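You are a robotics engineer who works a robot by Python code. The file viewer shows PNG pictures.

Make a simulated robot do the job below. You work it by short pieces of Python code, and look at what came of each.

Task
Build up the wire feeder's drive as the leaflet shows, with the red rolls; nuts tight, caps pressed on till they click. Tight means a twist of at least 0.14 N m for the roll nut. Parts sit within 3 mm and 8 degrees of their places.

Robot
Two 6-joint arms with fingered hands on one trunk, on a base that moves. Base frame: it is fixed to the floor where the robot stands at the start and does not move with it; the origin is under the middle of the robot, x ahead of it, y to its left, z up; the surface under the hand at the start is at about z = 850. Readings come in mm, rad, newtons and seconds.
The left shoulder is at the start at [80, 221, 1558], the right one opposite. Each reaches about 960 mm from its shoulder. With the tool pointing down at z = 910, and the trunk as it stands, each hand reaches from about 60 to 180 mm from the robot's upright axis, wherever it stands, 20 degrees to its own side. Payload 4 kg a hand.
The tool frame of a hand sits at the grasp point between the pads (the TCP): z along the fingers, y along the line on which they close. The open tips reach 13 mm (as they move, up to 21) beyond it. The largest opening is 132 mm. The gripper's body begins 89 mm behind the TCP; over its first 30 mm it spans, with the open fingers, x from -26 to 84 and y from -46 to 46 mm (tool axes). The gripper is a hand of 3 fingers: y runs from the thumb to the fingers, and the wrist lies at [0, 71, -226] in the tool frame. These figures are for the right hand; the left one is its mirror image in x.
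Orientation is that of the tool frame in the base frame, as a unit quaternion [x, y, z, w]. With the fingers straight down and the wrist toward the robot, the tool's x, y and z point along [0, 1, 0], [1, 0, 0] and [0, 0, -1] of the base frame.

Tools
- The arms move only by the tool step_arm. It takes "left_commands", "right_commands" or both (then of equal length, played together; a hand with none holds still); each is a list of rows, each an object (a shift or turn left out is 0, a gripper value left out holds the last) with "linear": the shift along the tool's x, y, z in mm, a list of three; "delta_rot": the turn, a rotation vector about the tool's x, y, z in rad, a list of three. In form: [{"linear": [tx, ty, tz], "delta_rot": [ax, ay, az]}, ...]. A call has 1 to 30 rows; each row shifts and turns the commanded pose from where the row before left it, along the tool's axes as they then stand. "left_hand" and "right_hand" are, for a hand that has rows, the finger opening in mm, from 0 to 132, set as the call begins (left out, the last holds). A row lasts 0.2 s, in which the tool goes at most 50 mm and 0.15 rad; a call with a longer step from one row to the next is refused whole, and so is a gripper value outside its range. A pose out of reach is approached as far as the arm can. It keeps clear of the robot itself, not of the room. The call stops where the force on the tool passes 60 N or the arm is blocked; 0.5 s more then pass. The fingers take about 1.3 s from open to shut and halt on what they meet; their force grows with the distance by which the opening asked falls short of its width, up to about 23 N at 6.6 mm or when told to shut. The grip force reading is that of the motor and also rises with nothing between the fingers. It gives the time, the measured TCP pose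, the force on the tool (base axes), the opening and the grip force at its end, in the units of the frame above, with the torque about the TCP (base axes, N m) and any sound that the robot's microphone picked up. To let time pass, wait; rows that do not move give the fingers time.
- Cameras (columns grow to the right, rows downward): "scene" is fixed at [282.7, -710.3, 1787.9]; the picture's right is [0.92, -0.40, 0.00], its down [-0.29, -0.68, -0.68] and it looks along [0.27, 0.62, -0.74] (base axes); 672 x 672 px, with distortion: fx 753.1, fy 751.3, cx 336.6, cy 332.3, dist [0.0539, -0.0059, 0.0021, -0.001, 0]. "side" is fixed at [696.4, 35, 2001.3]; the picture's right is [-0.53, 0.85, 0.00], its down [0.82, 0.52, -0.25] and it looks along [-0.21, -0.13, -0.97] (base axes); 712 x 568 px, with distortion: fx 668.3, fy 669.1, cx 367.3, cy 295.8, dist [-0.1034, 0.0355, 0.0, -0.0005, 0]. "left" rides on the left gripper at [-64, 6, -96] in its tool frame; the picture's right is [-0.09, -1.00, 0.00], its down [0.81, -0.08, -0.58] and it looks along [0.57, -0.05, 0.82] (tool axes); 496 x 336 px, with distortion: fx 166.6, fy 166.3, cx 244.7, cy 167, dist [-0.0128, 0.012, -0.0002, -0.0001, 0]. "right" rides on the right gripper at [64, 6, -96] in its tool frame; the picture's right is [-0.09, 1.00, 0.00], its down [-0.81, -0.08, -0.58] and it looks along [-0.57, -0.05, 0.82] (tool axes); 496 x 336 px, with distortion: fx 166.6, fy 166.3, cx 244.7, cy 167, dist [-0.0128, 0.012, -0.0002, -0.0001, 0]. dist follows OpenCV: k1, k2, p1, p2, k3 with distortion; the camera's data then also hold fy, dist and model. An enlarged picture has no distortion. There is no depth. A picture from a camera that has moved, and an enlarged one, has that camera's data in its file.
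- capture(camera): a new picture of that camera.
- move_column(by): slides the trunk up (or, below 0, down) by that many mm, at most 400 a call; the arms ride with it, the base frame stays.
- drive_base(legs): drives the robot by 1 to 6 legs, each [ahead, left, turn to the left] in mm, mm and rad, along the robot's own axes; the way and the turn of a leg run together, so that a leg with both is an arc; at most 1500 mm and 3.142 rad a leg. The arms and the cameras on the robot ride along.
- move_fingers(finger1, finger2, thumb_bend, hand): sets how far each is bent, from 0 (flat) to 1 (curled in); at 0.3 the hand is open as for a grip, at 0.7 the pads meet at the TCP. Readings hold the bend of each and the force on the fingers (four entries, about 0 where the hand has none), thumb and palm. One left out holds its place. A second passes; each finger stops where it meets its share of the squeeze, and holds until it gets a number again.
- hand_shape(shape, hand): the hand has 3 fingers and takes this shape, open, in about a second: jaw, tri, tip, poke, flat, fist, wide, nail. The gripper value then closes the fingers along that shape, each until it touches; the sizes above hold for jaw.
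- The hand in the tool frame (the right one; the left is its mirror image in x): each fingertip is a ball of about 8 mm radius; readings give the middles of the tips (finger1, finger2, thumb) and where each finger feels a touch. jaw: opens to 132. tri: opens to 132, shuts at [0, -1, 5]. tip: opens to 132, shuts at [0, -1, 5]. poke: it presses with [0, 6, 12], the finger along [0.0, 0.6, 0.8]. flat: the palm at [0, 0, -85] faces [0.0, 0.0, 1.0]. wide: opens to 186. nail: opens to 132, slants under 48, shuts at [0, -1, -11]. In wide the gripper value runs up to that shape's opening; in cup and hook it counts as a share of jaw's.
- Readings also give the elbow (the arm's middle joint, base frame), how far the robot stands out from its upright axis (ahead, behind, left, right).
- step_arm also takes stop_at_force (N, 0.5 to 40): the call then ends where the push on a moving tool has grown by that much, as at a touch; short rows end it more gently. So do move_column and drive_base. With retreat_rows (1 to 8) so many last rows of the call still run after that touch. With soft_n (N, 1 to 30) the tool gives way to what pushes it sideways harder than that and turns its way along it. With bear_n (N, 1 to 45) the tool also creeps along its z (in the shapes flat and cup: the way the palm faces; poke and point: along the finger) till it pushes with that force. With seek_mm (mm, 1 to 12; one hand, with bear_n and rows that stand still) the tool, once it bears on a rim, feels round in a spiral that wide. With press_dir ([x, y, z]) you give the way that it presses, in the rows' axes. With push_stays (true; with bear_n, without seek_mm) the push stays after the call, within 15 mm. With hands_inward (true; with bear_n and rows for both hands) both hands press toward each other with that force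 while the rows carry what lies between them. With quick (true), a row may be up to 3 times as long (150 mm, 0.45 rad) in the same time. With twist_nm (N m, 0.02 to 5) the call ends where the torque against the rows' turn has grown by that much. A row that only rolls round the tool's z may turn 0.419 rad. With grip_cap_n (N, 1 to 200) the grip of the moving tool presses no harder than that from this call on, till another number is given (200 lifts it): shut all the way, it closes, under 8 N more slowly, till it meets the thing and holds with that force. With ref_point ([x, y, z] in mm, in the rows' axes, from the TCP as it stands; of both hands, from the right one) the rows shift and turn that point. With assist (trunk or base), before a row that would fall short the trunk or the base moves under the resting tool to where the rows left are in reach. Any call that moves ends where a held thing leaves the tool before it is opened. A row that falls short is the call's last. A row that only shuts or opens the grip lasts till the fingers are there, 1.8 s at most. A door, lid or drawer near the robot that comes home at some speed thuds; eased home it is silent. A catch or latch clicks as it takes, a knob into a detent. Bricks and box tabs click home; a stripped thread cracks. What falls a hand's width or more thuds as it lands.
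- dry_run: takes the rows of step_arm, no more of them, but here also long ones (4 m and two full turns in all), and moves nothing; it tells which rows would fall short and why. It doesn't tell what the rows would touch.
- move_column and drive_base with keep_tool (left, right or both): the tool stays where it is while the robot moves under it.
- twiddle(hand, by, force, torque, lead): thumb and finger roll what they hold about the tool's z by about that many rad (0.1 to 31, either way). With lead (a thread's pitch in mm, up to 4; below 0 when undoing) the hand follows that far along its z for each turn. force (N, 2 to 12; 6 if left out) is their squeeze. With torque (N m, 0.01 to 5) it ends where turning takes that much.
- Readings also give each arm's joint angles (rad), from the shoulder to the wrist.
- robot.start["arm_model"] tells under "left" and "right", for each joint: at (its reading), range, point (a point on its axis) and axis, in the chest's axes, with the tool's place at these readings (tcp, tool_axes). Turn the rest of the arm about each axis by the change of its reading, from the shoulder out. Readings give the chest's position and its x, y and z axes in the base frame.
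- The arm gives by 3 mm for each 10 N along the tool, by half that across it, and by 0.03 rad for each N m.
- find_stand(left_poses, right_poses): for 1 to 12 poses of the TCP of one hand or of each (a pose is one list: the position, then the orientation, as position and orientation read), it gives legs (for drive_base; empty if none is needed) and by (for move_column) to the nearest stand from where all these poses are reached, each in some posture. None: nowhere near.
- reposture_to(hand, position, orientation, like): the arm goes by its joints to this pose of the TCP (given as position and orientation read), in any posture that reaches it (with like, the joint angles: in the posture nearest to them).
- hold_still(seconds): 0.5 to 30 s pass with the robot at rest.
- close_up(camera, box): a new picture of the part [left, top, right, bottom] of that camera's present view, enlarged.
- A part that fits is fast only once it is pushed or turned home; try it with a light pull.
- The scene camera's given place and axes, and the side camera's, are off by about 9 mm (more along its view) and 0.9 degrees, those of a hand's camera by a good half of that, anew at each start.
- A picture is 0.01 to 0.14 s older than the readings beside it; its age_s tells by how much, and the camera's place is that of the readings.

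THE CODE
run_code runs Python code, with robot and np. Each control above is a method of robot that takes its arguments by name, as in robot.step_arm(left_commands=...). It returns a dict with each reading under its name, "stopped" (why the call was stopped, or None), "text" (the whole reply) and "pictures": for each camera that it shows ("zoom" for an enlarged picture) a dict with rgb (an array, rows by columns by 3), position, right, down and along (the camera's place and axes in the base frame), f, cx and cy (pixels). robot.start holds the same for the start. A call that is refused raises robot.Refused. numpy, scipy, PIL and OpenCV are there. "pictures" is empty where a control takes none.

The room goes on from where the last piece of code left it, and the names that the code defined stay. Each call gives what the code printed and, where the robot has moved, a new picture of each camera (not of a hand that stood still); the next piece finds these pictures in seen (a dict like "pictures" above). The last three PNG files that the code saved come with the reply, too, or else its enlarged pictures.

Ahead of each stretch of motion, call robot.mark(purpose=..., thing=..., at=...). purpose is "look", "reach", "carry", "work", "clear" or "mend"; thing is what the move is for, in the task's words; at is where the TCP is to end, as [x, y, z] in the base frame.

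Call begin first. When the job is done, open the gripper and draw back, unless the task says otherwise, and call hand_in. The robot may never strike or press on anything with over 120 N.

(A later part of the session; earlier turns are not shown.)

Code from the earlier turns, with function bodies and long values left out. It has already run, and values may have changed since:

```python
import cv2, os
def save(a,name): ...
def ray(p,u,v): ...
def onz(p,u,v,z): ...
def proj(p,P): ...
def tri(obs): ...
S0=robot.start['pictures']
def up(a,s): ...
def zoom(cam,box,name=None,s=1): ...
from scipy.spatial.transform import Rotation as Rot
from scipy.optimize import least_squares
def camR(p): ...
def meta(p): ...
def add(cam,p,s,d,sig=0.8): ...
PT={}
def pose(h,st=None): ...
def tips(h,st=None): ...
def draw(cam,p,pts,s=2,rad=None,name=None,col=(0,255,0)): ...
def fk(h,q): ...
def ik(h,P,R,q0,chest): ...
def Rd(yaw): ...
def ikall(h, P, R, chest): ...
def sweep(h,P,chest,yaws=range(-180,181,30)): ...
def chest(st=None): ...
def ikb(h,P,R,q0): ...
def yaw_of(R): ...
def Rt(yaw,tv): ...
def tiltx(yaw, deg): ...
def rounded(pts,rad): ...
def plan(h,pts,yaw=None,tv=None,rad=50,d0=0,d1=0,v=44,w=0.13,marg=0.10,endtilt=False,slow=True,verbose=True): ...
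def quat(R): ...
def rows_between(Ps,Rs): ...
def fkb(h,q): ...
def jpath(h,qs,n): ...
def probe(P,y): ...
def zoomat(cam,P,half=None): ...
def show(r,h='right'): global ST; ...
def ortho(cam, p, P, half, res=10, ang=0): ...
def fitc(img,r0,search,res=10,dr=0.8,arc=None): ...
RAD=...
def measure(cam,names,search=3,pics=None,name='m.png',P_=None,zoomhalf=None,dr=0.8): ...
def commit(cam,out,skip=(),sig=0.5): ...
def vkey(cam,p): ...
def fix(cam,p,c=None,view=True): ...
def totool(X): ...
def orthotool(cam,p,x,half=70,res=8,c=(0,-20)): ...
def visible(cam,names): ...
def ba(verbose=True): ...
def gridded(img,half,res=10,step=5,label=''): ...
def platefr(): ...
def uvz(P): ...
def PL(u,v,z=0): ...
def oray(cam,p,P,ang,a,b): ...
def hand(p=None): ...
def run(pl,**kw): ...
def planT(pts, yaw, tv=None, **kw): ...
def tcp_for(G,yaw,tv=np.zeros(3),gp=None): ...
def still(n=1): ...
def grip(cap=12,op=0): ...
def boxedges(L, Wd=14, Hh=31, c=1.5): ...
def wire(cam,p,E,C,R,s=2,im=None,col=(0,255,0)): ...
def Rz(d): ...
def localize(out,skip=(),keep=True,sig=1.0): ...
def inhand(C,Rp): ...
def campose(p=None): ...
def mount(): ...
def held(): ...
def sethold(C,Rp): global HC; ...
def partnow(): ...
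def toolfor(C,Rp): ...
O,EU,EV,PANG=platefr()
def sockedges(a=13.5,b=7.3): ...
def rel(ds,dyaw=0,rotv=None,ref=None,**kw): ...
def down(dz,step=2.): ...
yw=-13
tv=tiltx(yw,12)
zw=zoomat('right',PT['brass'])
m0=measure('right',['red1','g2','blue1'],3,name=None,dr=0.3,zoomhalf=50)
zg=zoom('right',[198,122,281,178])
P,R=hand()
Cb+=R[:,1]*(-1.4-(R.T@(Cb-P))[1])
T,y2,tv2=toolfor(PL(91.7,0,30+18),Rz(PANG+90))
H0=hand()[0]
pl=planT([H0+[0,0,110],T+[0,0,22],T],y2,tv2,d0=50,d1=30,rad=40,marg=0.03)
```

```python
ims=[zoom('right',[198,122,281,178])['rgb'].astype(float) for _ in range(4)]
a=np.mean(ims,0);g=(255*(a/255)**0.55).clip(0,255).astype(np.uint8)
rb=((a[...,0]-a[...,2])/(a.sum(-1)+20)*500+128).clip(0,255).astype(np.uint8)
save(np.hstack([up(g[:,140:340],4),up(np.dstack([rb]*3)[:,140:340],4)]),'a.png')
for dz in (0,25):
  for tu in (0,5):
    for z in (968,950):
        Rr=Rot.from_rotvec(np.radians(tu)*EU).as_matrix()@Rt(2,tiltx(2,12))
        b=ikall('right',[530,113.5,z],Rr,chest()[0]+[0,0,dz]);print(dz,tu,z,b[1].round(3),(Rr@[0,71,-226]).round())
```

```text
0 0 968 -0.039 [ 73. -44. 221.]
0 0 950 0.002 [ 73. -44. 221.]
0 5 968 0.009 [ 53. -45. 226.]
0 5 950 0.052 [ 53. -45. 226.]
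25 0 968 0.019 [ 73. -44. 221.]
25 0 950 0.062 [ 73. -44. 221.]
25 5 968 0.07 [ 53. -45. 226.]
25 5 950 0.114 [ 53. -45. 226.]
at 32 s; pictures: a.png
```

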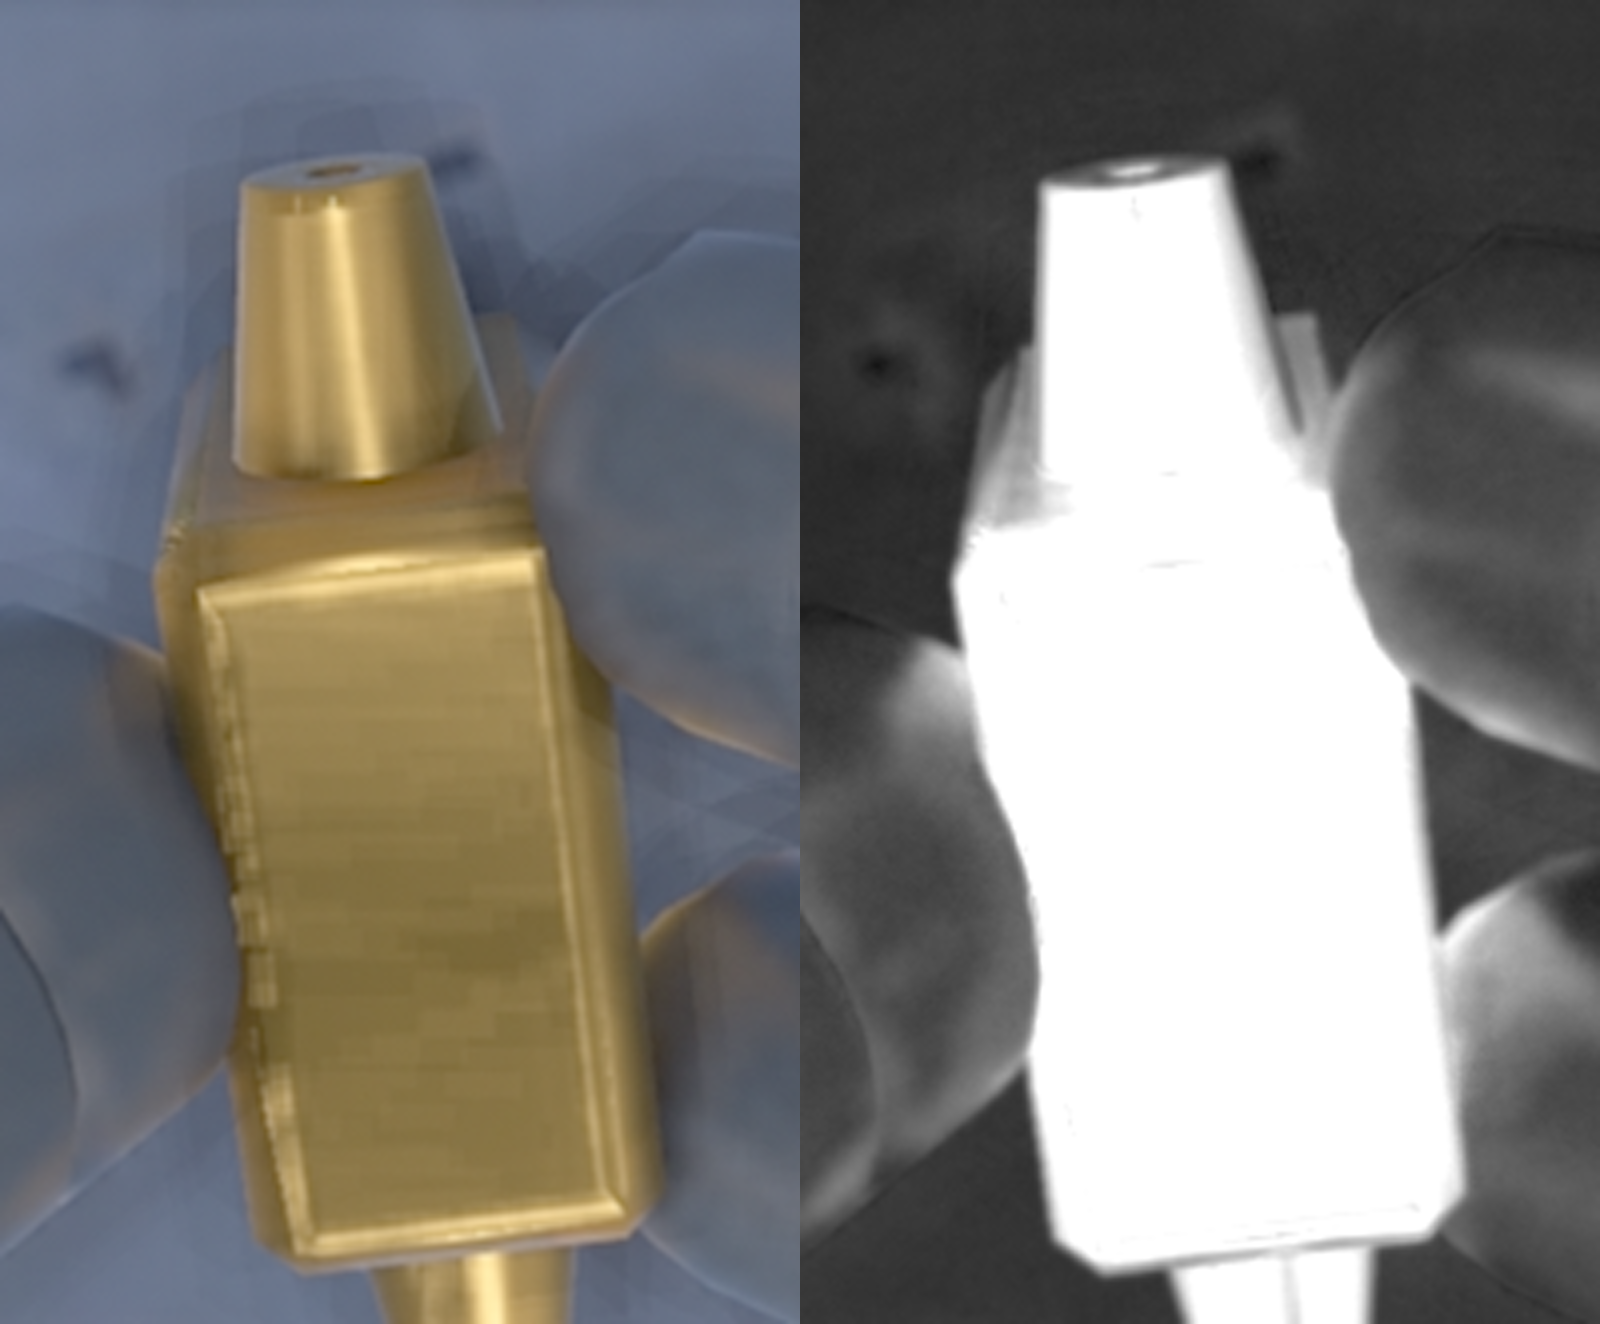

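```python
def fitpose(p,pts,C0,R0,sp=(3,3,0.7),sr=0.15):
    q=fix('right',p);M=np.array([a for a,b in pts],float);U=np.array([b for a,b in pts],float)
    def res(x): return np.r_[((proj(q,C0+x[:3]+M@(R0@Rot.from_rotvec(x[3:]).as_matrix()).T)-U)/0.7).ravel(),x[:3]/np.array(sp),x[3:]/sr]
    s=least_squares(res,np.zeros(6),loss='soft_l1');print('shift',R0.T@s.x[:3],'turn deg',np.degrees(s.x[3:]),'res',(s.fun[:-6]*0.7).round(1))
    return C0+s.x[:3],R0@Rot.from_rotvec(s.x[3:]).as_matrix()
cv=lambda x,y:(x/4+140,y/4)
Cb2,Rb2=fitpose(zg,[((11.5,5.5,0),cv(198,593)),((11.5,-5.5,0),cv(543,549)),((-11.5,-5.5,0),cv(628,1212)),((-11.5,5.5,0),cv(297,1252)),((11.5,7,-1.5),cv(153,577)),((-11.5,7,-1.5),cv(255,1240)),((-11.5,-7,-1.5),cv(665,1194)),((11.5,7,-28.5),cv(187,398)),((13,-5.5,-28.5),cv(513,314))],Cb,Rz(yw+90))
sethold(Cb2,Rb2)
T,y2,tv2=toolfor(PL(91.7,0,30+14),Rz(PANG+90));print(T,y2,np.degrees(tv2))
robot.mark(purpose='carry',thing='brass wire guide',at=list(T))
show(robot.move_column(by=25))
H0=hand()[0]
pl=planT([H0+[0,0,70],[470,118,T[2]+12],T+[0,0,9],T],y2,tv2,d0=50,d1=10,rad=30,marg=0.06)
print(pl['Ps'])
run(pl)
m0=measure('right',['sFR','sBR','shR','pvR','tpR','eye1','g1','g2','blue1','red1'],3,name='b.png',dr=0.3)
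```

```text
shift [-0.68 -2.54 -0.75] turn deg [3.83 0.59 1.23] res [-0.3 -0.7  1.  -0.3 -0.8  0.5  0.3  0.4 -0.3  1.6 -0.1  0.   0.3 -0.9  0.5 -0.7 -0.4  0.5]
[527.44 114.15 964.99] 1.3443866960813586 [12.71 -3.39  0.  ]
t 32.8 stopped: None | P [374.1 183.7 904.7] yaw -12.9 tilt [11.81 -2.48  0.  ] | F [0.5, -1.3, 0.0] T [-0.02, -0.03, 0.05] | open 10.3 grip 11.8
   tips [[11.7, 13.6, 5.2], [-11.6, 14.0, 4.7], [0.0, -11.8, 3.7]] ff [5.9, 5.8, 0.0, 0.0, 11.7, 0.0] q [-1.201, -0.014, 0.0, 1.45, 0.735, -1.403, 1.232]
   >> right_touch: [[12.0, 7.5, 5.4], [-10.5, 8.2, 5.2], [0.5, -5.6, 4.3]]
plan right: 8 rows, L 237, tilt max 0 deg, worst margin (np.float64(0.07), 5, 6), ik err 0.0, q end [-0.78  0.05  0.    1.56  0.61 -1.92  0.8 ]
[[374.1  183.7  904.7 ]
 [374.1  183.7  922.81]
 [374.95 183.11 954.79]
 [401.34 164.87 975.3 ]
 [435.77 141.07 976.06]
 [472.25 120.92 976.26]
 [504.22 115.36 974.94]
 [522.41 114.14 972.42]
 [527.07 113.83 964.81]]
t 34.9 stopped: None | P [530.3 114.  966.7] yaw 1.1 tilt [12.54 -3.62  0.  ] | F [0.8, 0.0, -1.1] T [0.01, 0.0, 0.0] | open 10.3 grip 11.8
   tips [[11.7, 13.6, 5.2], [-11.6, 14.0, 4.7], [0.0, -11.8, 3.7]] ff [5.9, 5.8, 0.1, 0.1, 11.6, 0.1] q [-0.789, 0.056, 0.0, 1.566, 0.606, -1.922, 0.817]
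   >> right_touch: [[12.4, 8.7, 5.0], [-11.5, 8.1, 5.1], [0.6, -4.7, 3.9]] | right joints allow a turn about the tool's z of: [2.094, -0.175]
at 35 s; pictures: scene, right, left, side, b.png
```

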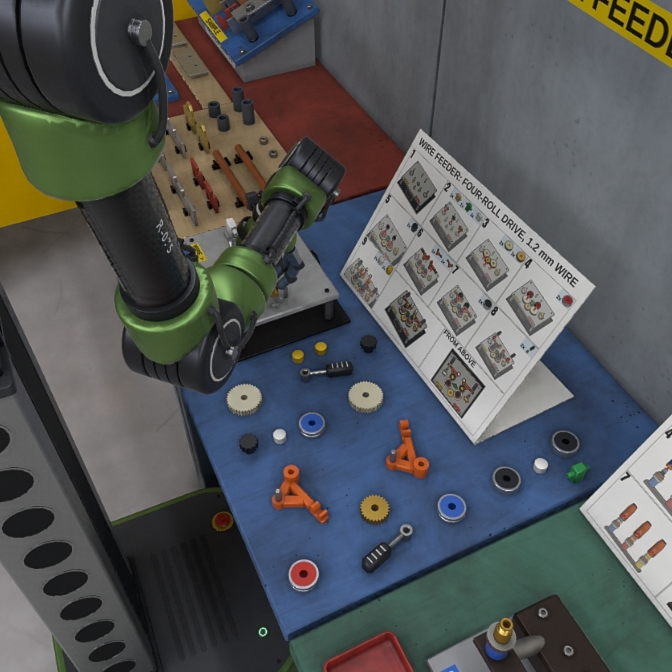

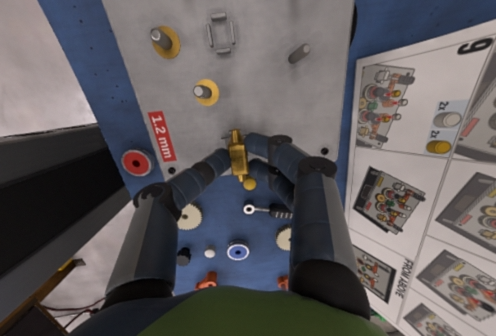

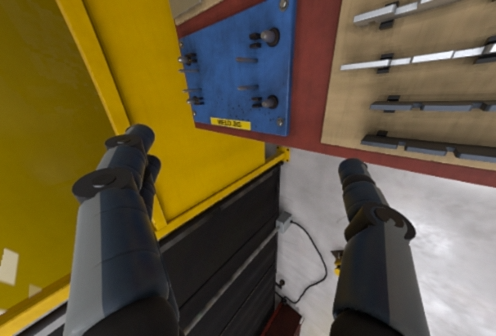

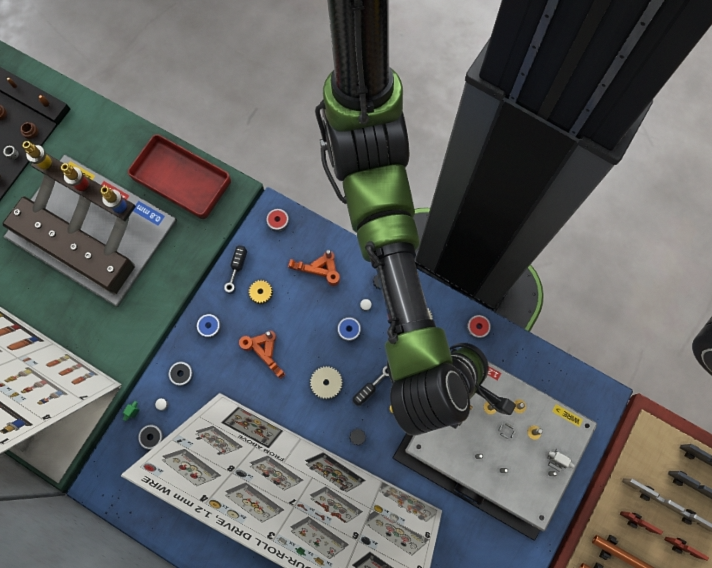

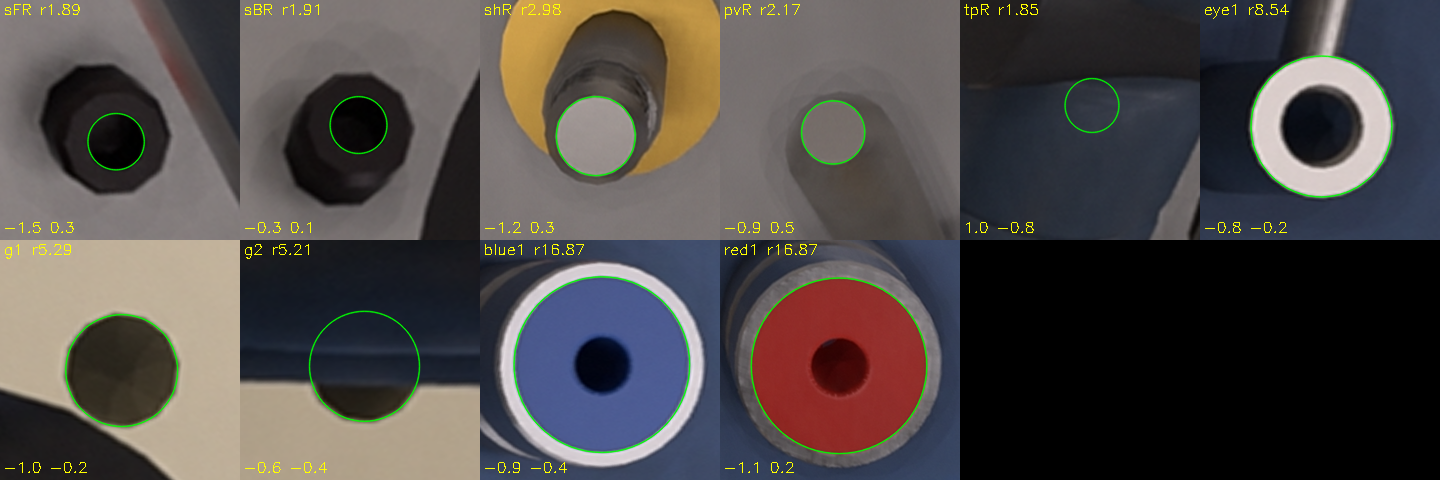

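```python
commit('right',m0,skip=['tpR','g2'],sig=1.0)
ba();O,EU,EV,PANG=platefr();print(O,PANG)
def report(H=30):
    C,Rp=partnow();print('top',uvz(C),'bottom',uvz(C+Rp@[0,0,-H]),'yaw',round(np.degrees(np.arctan2(Rp[1,0],Rp[0,0]))-90-PANG,1));return C,Rp
C,Rp=report()
zw=zoom('right',[198,116,281,172]);zw['rgb']=(255*(zw['rgb']/255)**0.6).astype(np.uint8)
im=wire('right',zw,boxedges(26,Hh=30),C,Rp,3)
save(wire('right',zw,sockedges(),PL(91.7,0,0),Rz(PANG+90),3,im,(255,0,0)),'a.png')
```

```text
rms 0.74 right [  6.16   2.32 -12.17  -1.66  -1.92   2.4 ] shR [506.44 165.57 957.8 ]
  view [ 389.8  223.  1043.8] [ 0.87  0.59 -0.97  0.3   1.11 -0.65]
  view [390.7 225.  988.7] [-0.19 -0.02  0.19 -0.04 -0.39  0.86]
  view [ 526.4  156.6 1075.7] [ 0.41 -0.1   0.53 -0.24 -0.37  0.2 ]
  sd right cam [0.34 0.43 0.58 0.86 0.93 1.06] sd shR [0.29 0.33 0.6 ]
[525.03 206.13 922.01] 1.9933282886807433
top [91.48  1.79 46.55] bottom [91.59  1.87 16.55] yaw -0.3
at 35 s; pictures: a.png
```

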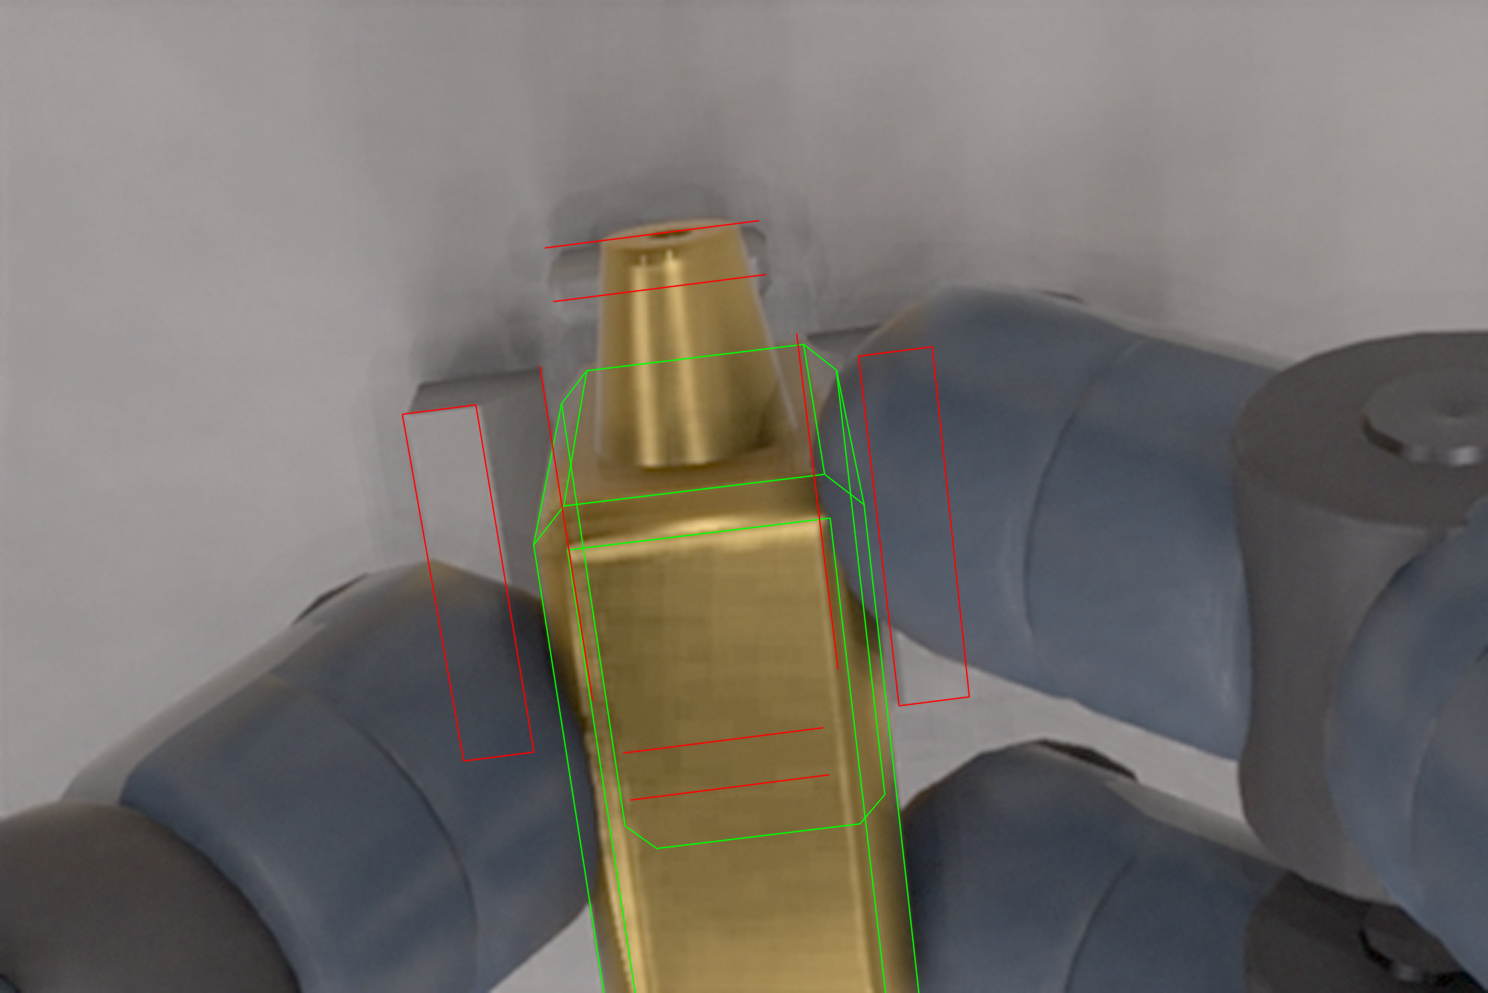

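```python
def autoloc(names,name='b.png',keep=False,search=2.5,zoomhalf=None,tol=0.12):
    m=measure('right',names,search,name=name,dr=0.3,zoomhalf=zoomhalf)
    bad=[n for n in m if abs(m[n][4]-RAD[n])>max(tol,0.012*RAD[n])]
    if bad: print('skipped',bad)
    localize(m,skip=bad,keep=keep);return m
RAD.update(sFR=1.9,sFL=1.9,sBR=1.9,sBL=1.9,red1=16.88,red2=16.88,blue1=16.88,blue2=16.88,blk1=16.88,blk2=16.88)
d=0.3*EU-1.7*EV
robot.mark(purpose='carry',thing='brass wire guide',at=list(pose('right')[0]+d+[0,0,-16.5]))
rel([d+[0,0,-4],[0,0,-4]],dyaw=0.3)
autoloc(['sFR','sBR','shR','pvR','eye1','g1','blue1','red1'])
C,Rp=report()
```

```text
t 35.6 stopped: None | P [526.2 115.2 957.8] yaw 1.5 tilt [12.47 -3.32  0.  ] | F [-0.3, 1.1, -0.2] T [0.02, -0.01, -0.03] | open 9.3 grip 11.9
   tips [[11.7, 13.6, 5.2], [-11.6, 14.0, 4.7], [0.0, -11.8, 3.7]] ff [5.4, 5.5, 0.1, 0.0, 10.9, 0.0] q [-0.794, 0.056, 0.0, 1.545, 0.599, -1.906, 0.801]
   >> right_touch: [[12.0, 8.0, 5.1], [-11.1, 7.9, 5.1], [-0.2, -6.4, 4.2]] | right joints allow a turn about the tool's z of: [2.094, -0.175]
view [ 0.16  0.38 -0.49  0.54 -0.11  0.18] resid {'sFR': 0.5, 'sBR': 0.6, 'shR': 0.2, 'pvR': 0.4, 'eye1': 0.1, 'g1': 0.2, 'blue1': 0.3, 'red1': 0.2}
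top [91.33 -0.87 38.45] bottom [91.5  -0.83  8.45] yaw 0.2
at 36 s; pictures: scene, right, side, b.png
```

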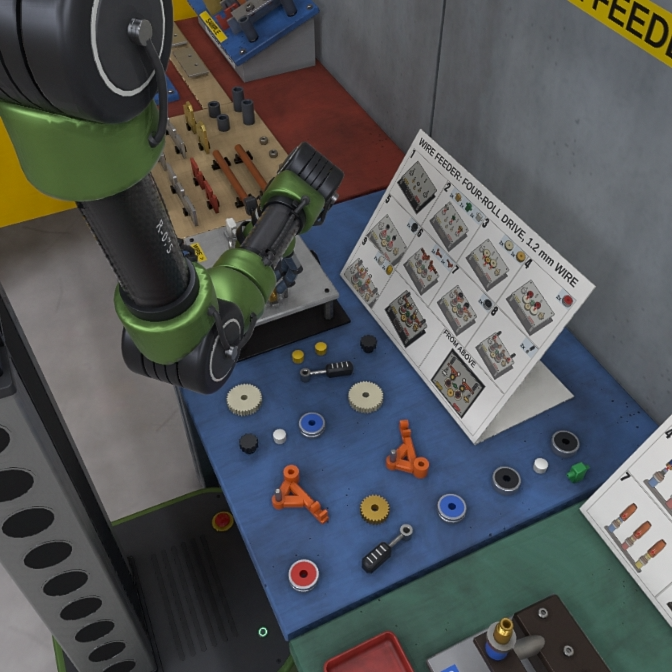

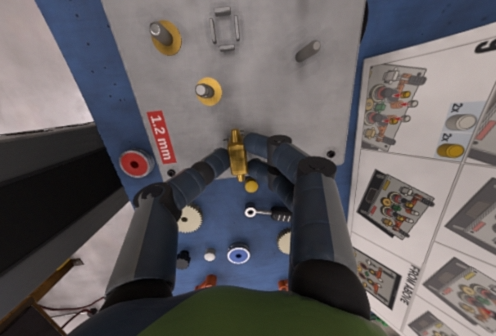

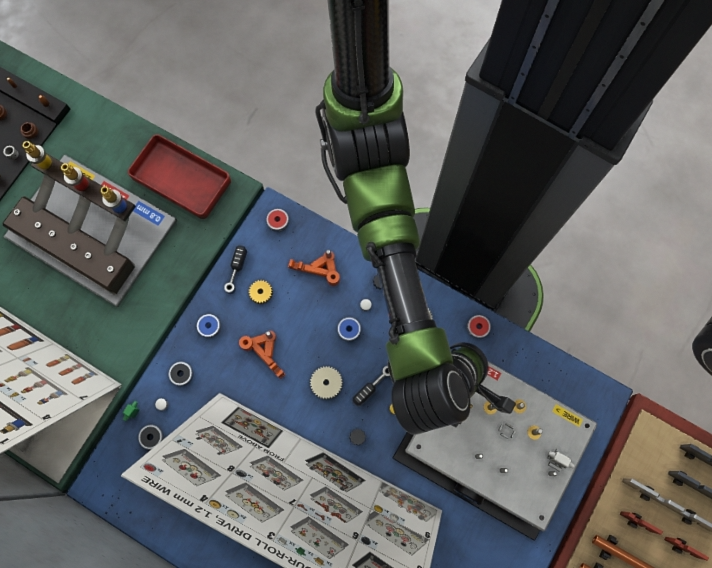

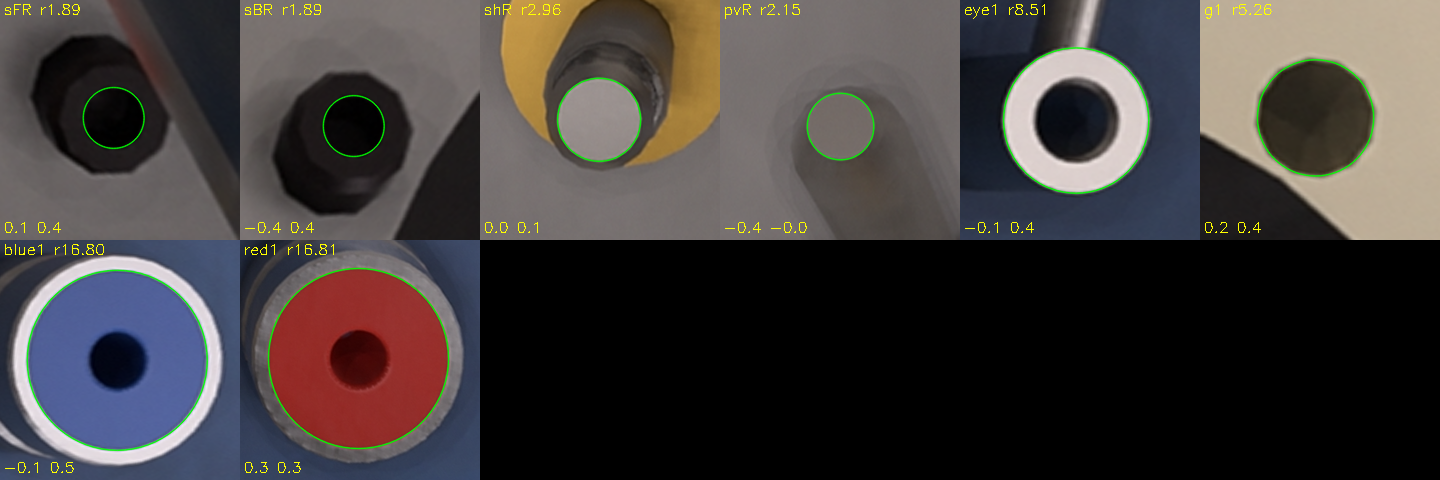

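```python
robot.mark(purpose='work',thing='brass wire guide',at=list(pose('right')[0]+[0.9,-0.4,-8.5]))
rel([0.4*EU+0.9*EV+[0,0,-1]]+down(11,2),stop_at_force=8)
autoloc(['sFR','sBR','shR','pvR','eye1','g1','blue1','red1'],name=None)
C,Rp=report()
zw=zoom('right',[198,116,281,172]);zw['rgb']=(255*(zw['rgb']/255)**0.6).astype(np.uint8)
im=wire('right',zw,boxedges(26,Hh=30),PL(91.9,0,30),Rz(PANG+90),3)
save(wire('right',zw,sockedges(),PL(91.9,0,0),Rz(PANG+90),3,im,(255,0,0)),'a.png')
```

```text
t 37.3 stopped: None | P [527.3 114.7 947.7] yaw 1.5 tilt [12.55 -3.4   0.  ] | F [0.8, -2.9, 5.2] T [-0.02, 0.0, 0.0] | open 9.3 grip 12.5
   tips [[11.7, 13.6, 5.2], [-11.6, 14.0, 4.7], [0.0, -11.8, 3.7]] ff [6.1, 6.2, 0.0, 0.1, 11.8, 0.0] q [-0.792, 0.059, 0.0, 1.51, 0.593, -1.881, 0.78]
   >> right_touch: [[12.3, 8.2, 4.9], [-11.0, 8.4, 5.3], [0.1, -6.0, 4.7]] | right joints allow a turn about the tool's z of: [2.094, -0.349]
view [ 0.07 -0.07 -1.08  0.2   0.22  0.1 ] resid {'sFR': 0.4, 'sBR': 0.7, 'shR': 0.3, 'pvR': 0.5, 'eye1': 0.2, 'g1': 0.2, 'blue1': 0.1, 'red1': 0.4}
top [91.48  0.23 28.82] bottom [91.59  0.29 -1.18] yaw 0.2
at 37 s; pictures: scene, right, side, a.png
```

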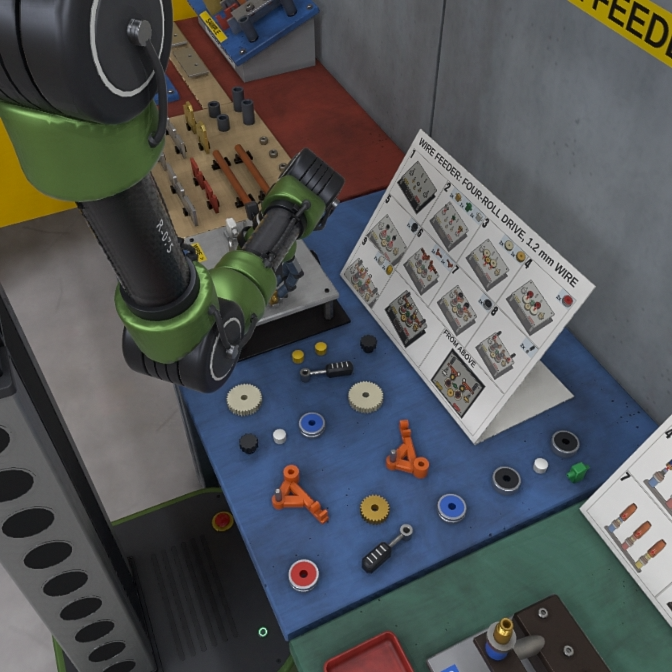

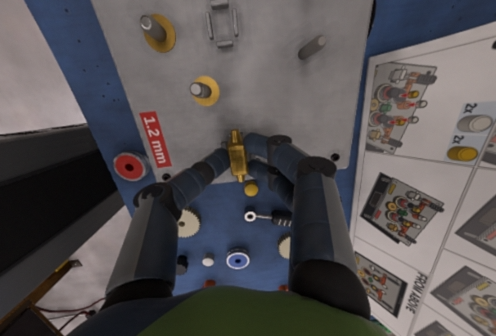

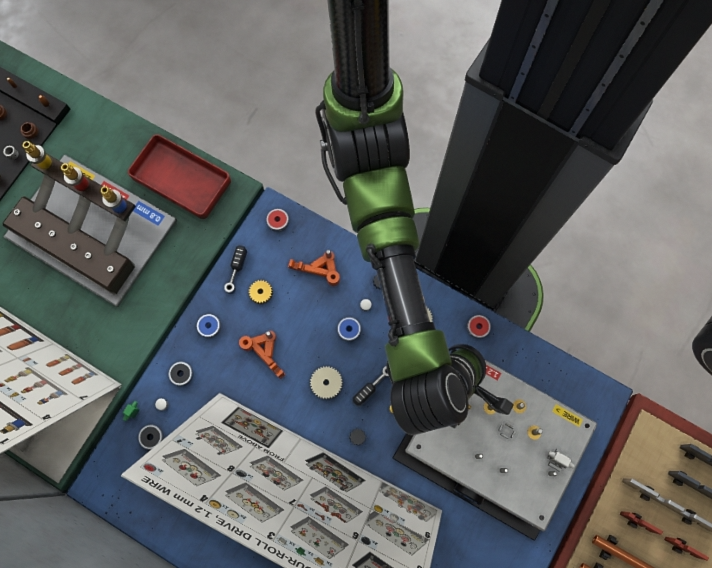

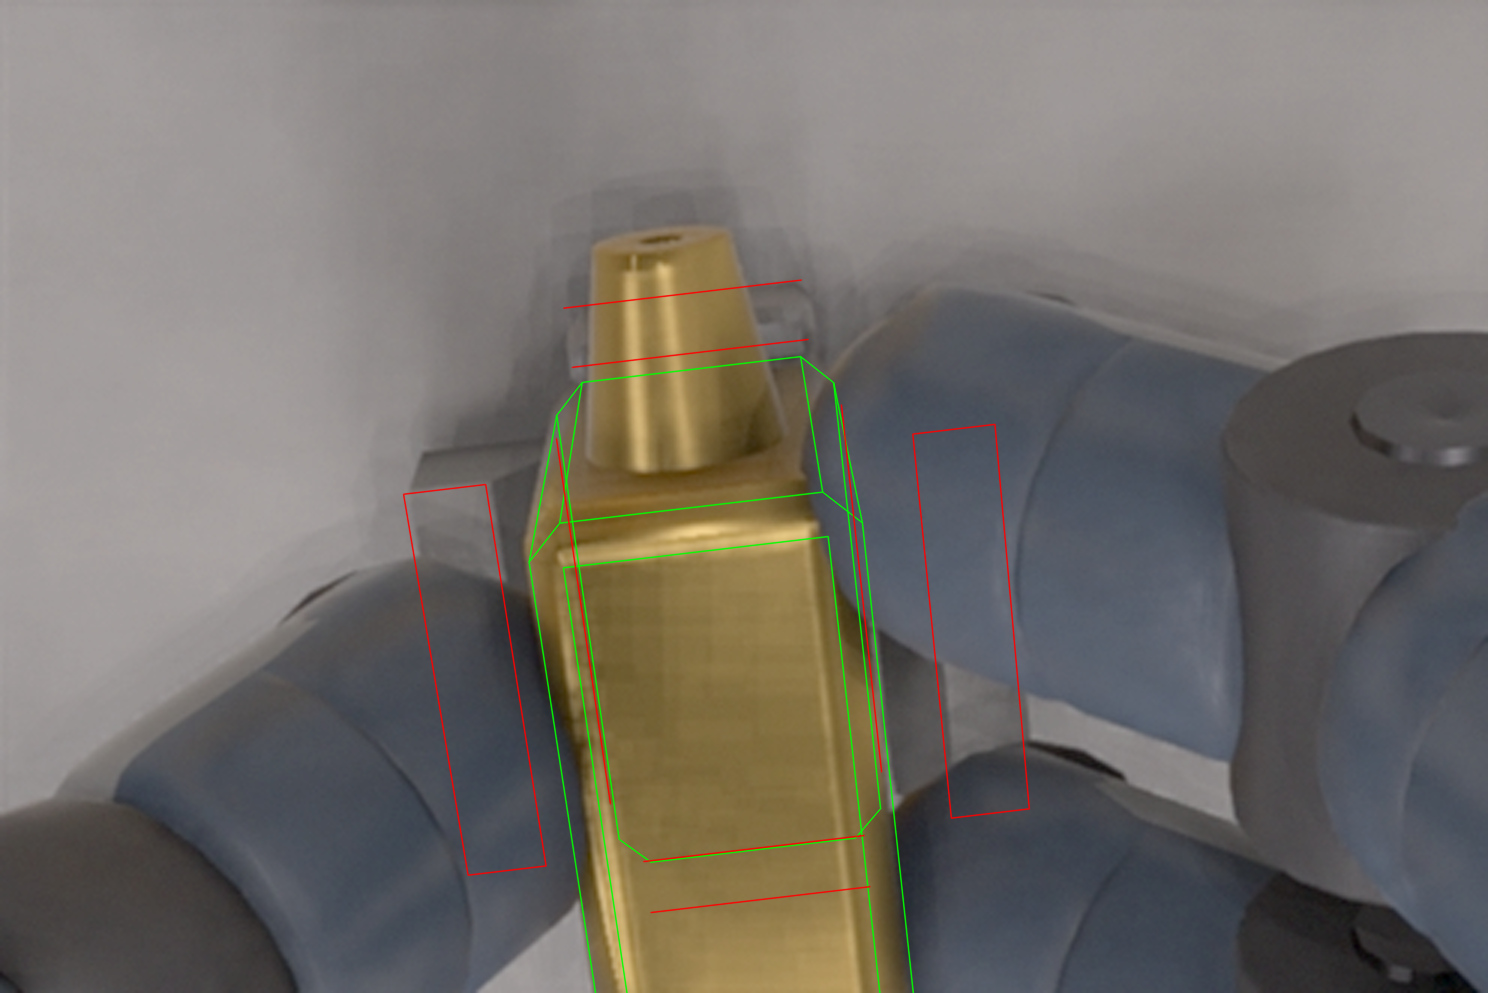

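```python
z1=zoom('scene',[520,380,672,560],'a.png',2)
z2=zoom('side',[0,300,230,500],'b.png',2)
print(PT['green'],PT['blk2'],PT['wc2'],PT['blk1'])
```

```text
[ 823.78 -333.91  882.41] [ 841.37 -282.23  865.89] [ 787.29 -298.88  864.54] [ 727.48 -301.42  865.9 ]
at 37 s; pictures: a.png, b.png
```

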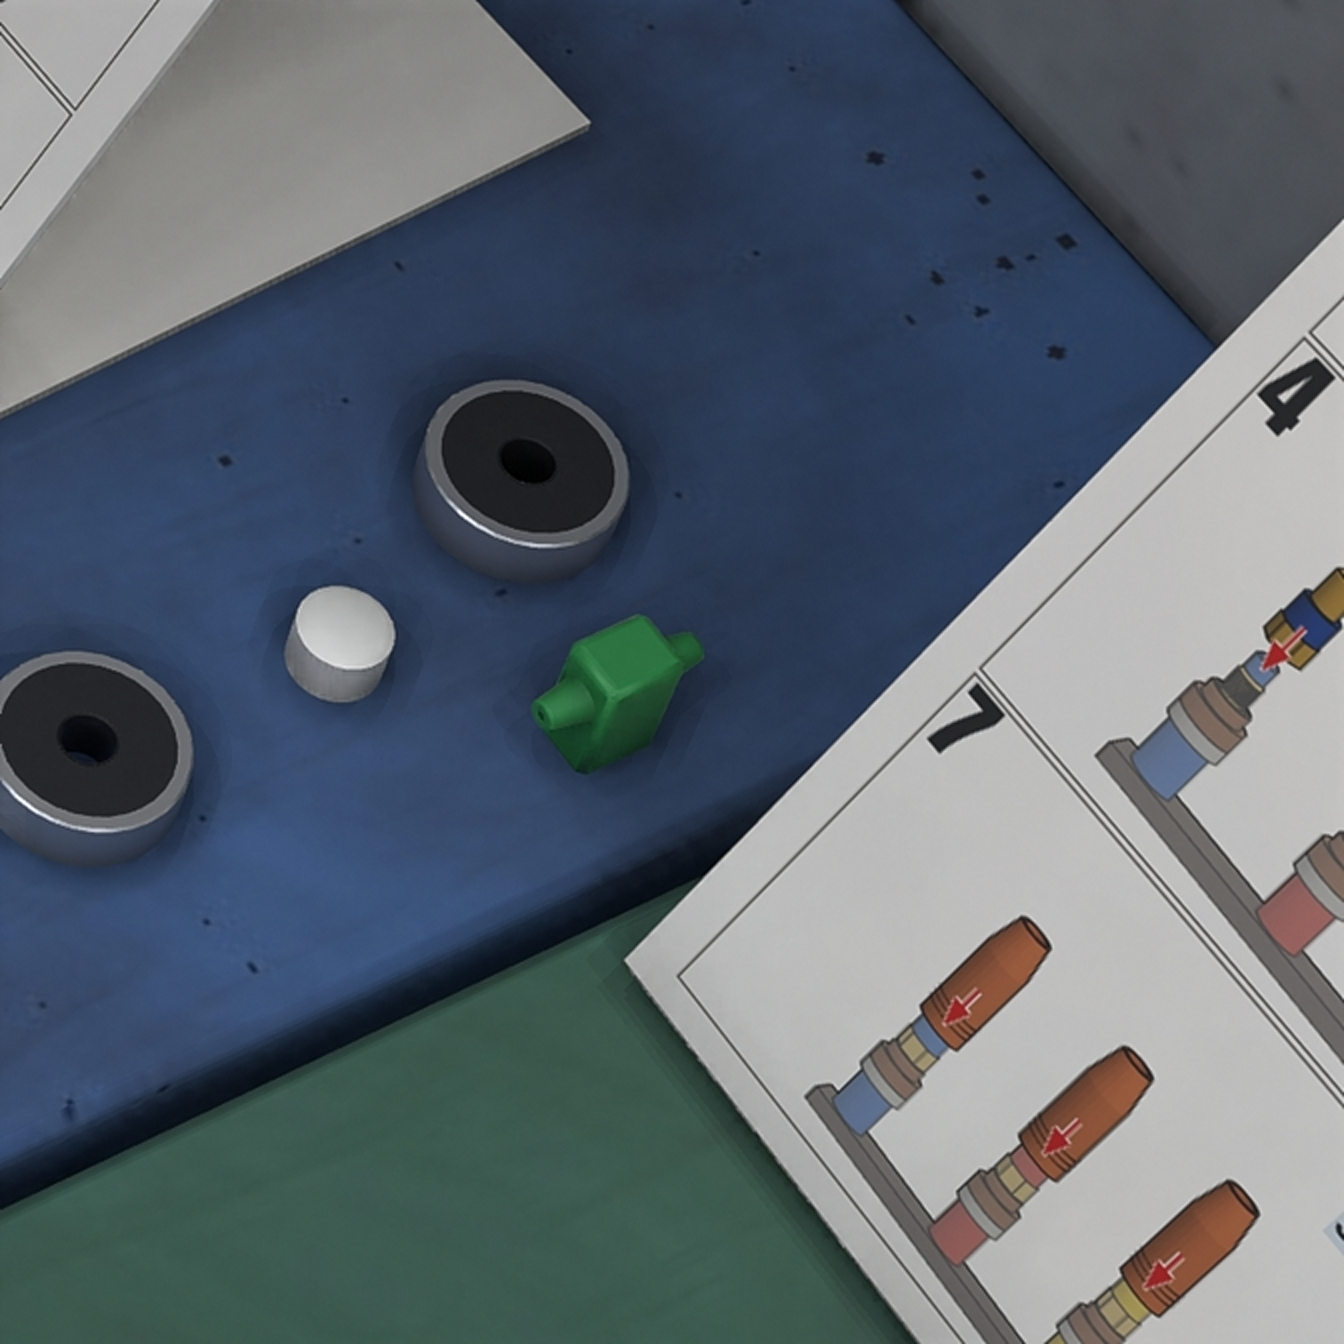

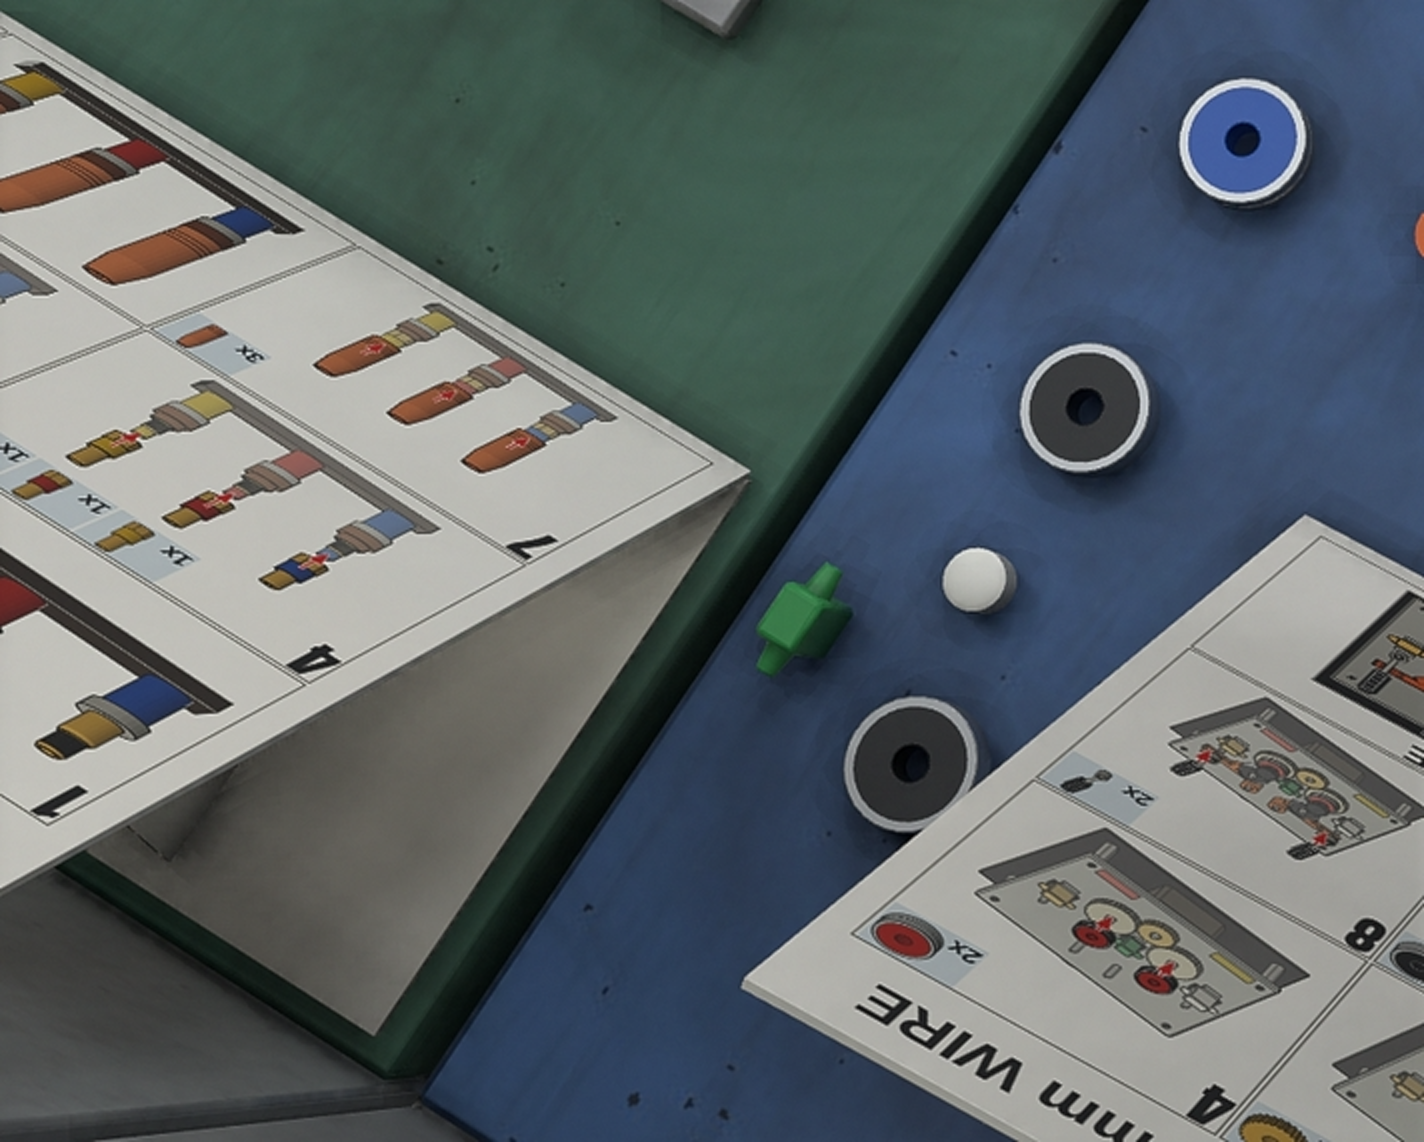

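```python
q1=fix('scene',z1);q2=fix('side',z2)
LE=[tri([(q1,a[0]/2,a[1]/2),(q2,b[0]/2,b[1]/2)]) for a,b in [((625,961),(751,471)),((678,977),(713,464)),((976,674),(527,562)),((1304,340),(305,685))]]
for l in LE: print(l)
sc=fix('scene',S0['scene']);zq=fix('scene',z)
L1a=tri([(zq,346,659),(q2,1305/2,516/2)]);L1b=tri([(zq,591,339),(q2,745/2,977/2)]);print(L1a,L1b)
L1c=onz(zq,72,317,L1a[0][2]);print(L1c)
def unit(v): return v/np.linalg.norm(v)
e2=unit(LE[3][0]-LE[1][0]);w2=unit(onz(q2,0,17/2,LE[0][0][2])-LE[0][0]);print(e2,w2)
BOARDS=[(L1a[0],unit(L1b[0]-L1a[0]),np.linalg.norm(L1b[0]-L1a[0]),unit(L1c-L1a[0]),np.linalg.norm(L1c-L1a[0])),(LE[0][0],e2,320,w2,420)]
def handspheres(op):
    S=[];h=op/2
    def seg(a,b,r,n=4):
        for t in np.linspace(0,1,n): S.append(list(np.array(a)*(1-t)+np.array(b)*t)+[r])
    k=(op-32)/2
    for x in (12.2,-12.2):
        tip=(x,h+7.5,5);dip=(x,38.5+0.85*k,-11-0.05*k);pip=(x,49+0.45*k,-45-0.1*k);base=(x,26,-93)
        seg(tip,dip,8.4);seg(dip,pip,9.5);seg(pip,base,10.5)
    tip=(0,-h-9,4);dip=(0,-38+-0.85*k,-14);pip=(0,-52-0.45*k,-46);base=(0,-28,-92)
    seg(tip,dip,8.6);seg(dip,pip,10);seg(pip,base,11.5)
    S+=[[0,0,-125,47],[0,25,-170,45],[0,71,-226,58],[70,6,-102,20],[45,6,-112,12]]
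    return np.array(S,float)
def boardclear(P,R,op):
    S=handspheres(op);C=P+S[:,:3]@R.T;out=[]
    for o,e,L,w,W in BOARDS:
        d=C-o;a=np.clip(d@e,0,L);b=np.clip(d@w,0,W)
        c=np.linalg.norm(d-a[:,None]*e-b[:,None]*w,axis=1)-S[:,3];out.append((round(c.min(),1),int(c.argmin())))
    return out
for y,t,op in [(-88.5,12,24),(-88.5,12,30),(-88.5,20,26),(-88.5,25,26),(91.5,0,28),(91.5,-12,28),(91.5,-20,28)]:
    tv=tiltx(y,t);T=tcp_for(PT['green']+[0,0,-7],y,tv);R=Rt(y,tv)
    b=ikall('right',T,R,chest()[0])
    print(y,t,op,boardclear(T,R,op),boardclear(T+[0,0,30],R,op),None if b is None else (b[0],b[1]))
for y,t in [(2,12),(2,20),(182,0),(182,-12),(182,-20)]:
    b=ikall('right',PL(0,0,50),Rt(y,tiltx(y,t)),chest()[0]);print('sockC',y,t,None if b is None else (b[0],b[1]))
```

```text
(array([ 797.85, -378.51,  857.12]), [0.05492209935386815, 0.05492209935393424])
(array([ 801.72, -387.38,  863.  ]), [0.0039047895483241457, 0.0039047895484140035])
(array([ 844.48, -386.29,  938.62]), [0.04758136224879952, 0.04758136224885007])
(array([ 889.11, -384.7 , 1013.56]), [0.5442974201635422, 0.5442974201637244])
Traceback (most recent call last):
  File "code41", line 5, in <module>
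    sc=fix('scene',S0['scene']);zq=fix('scene',z)
                                   ~~~^^^^^^^^^^^
  File "code18", line 7, in fix
    R=camR(p); q=dict(p);pos=np.array(p['position'],float)
  File "code6", line 6, in camR
    M=np.stack([p['right'],p['down'],p['along']],1).astype(float)
                ~^^^^^^^^^
TypeError: 'int' object is not subscriptable
at 37 s; pictures: none, as the robot has not moved
```

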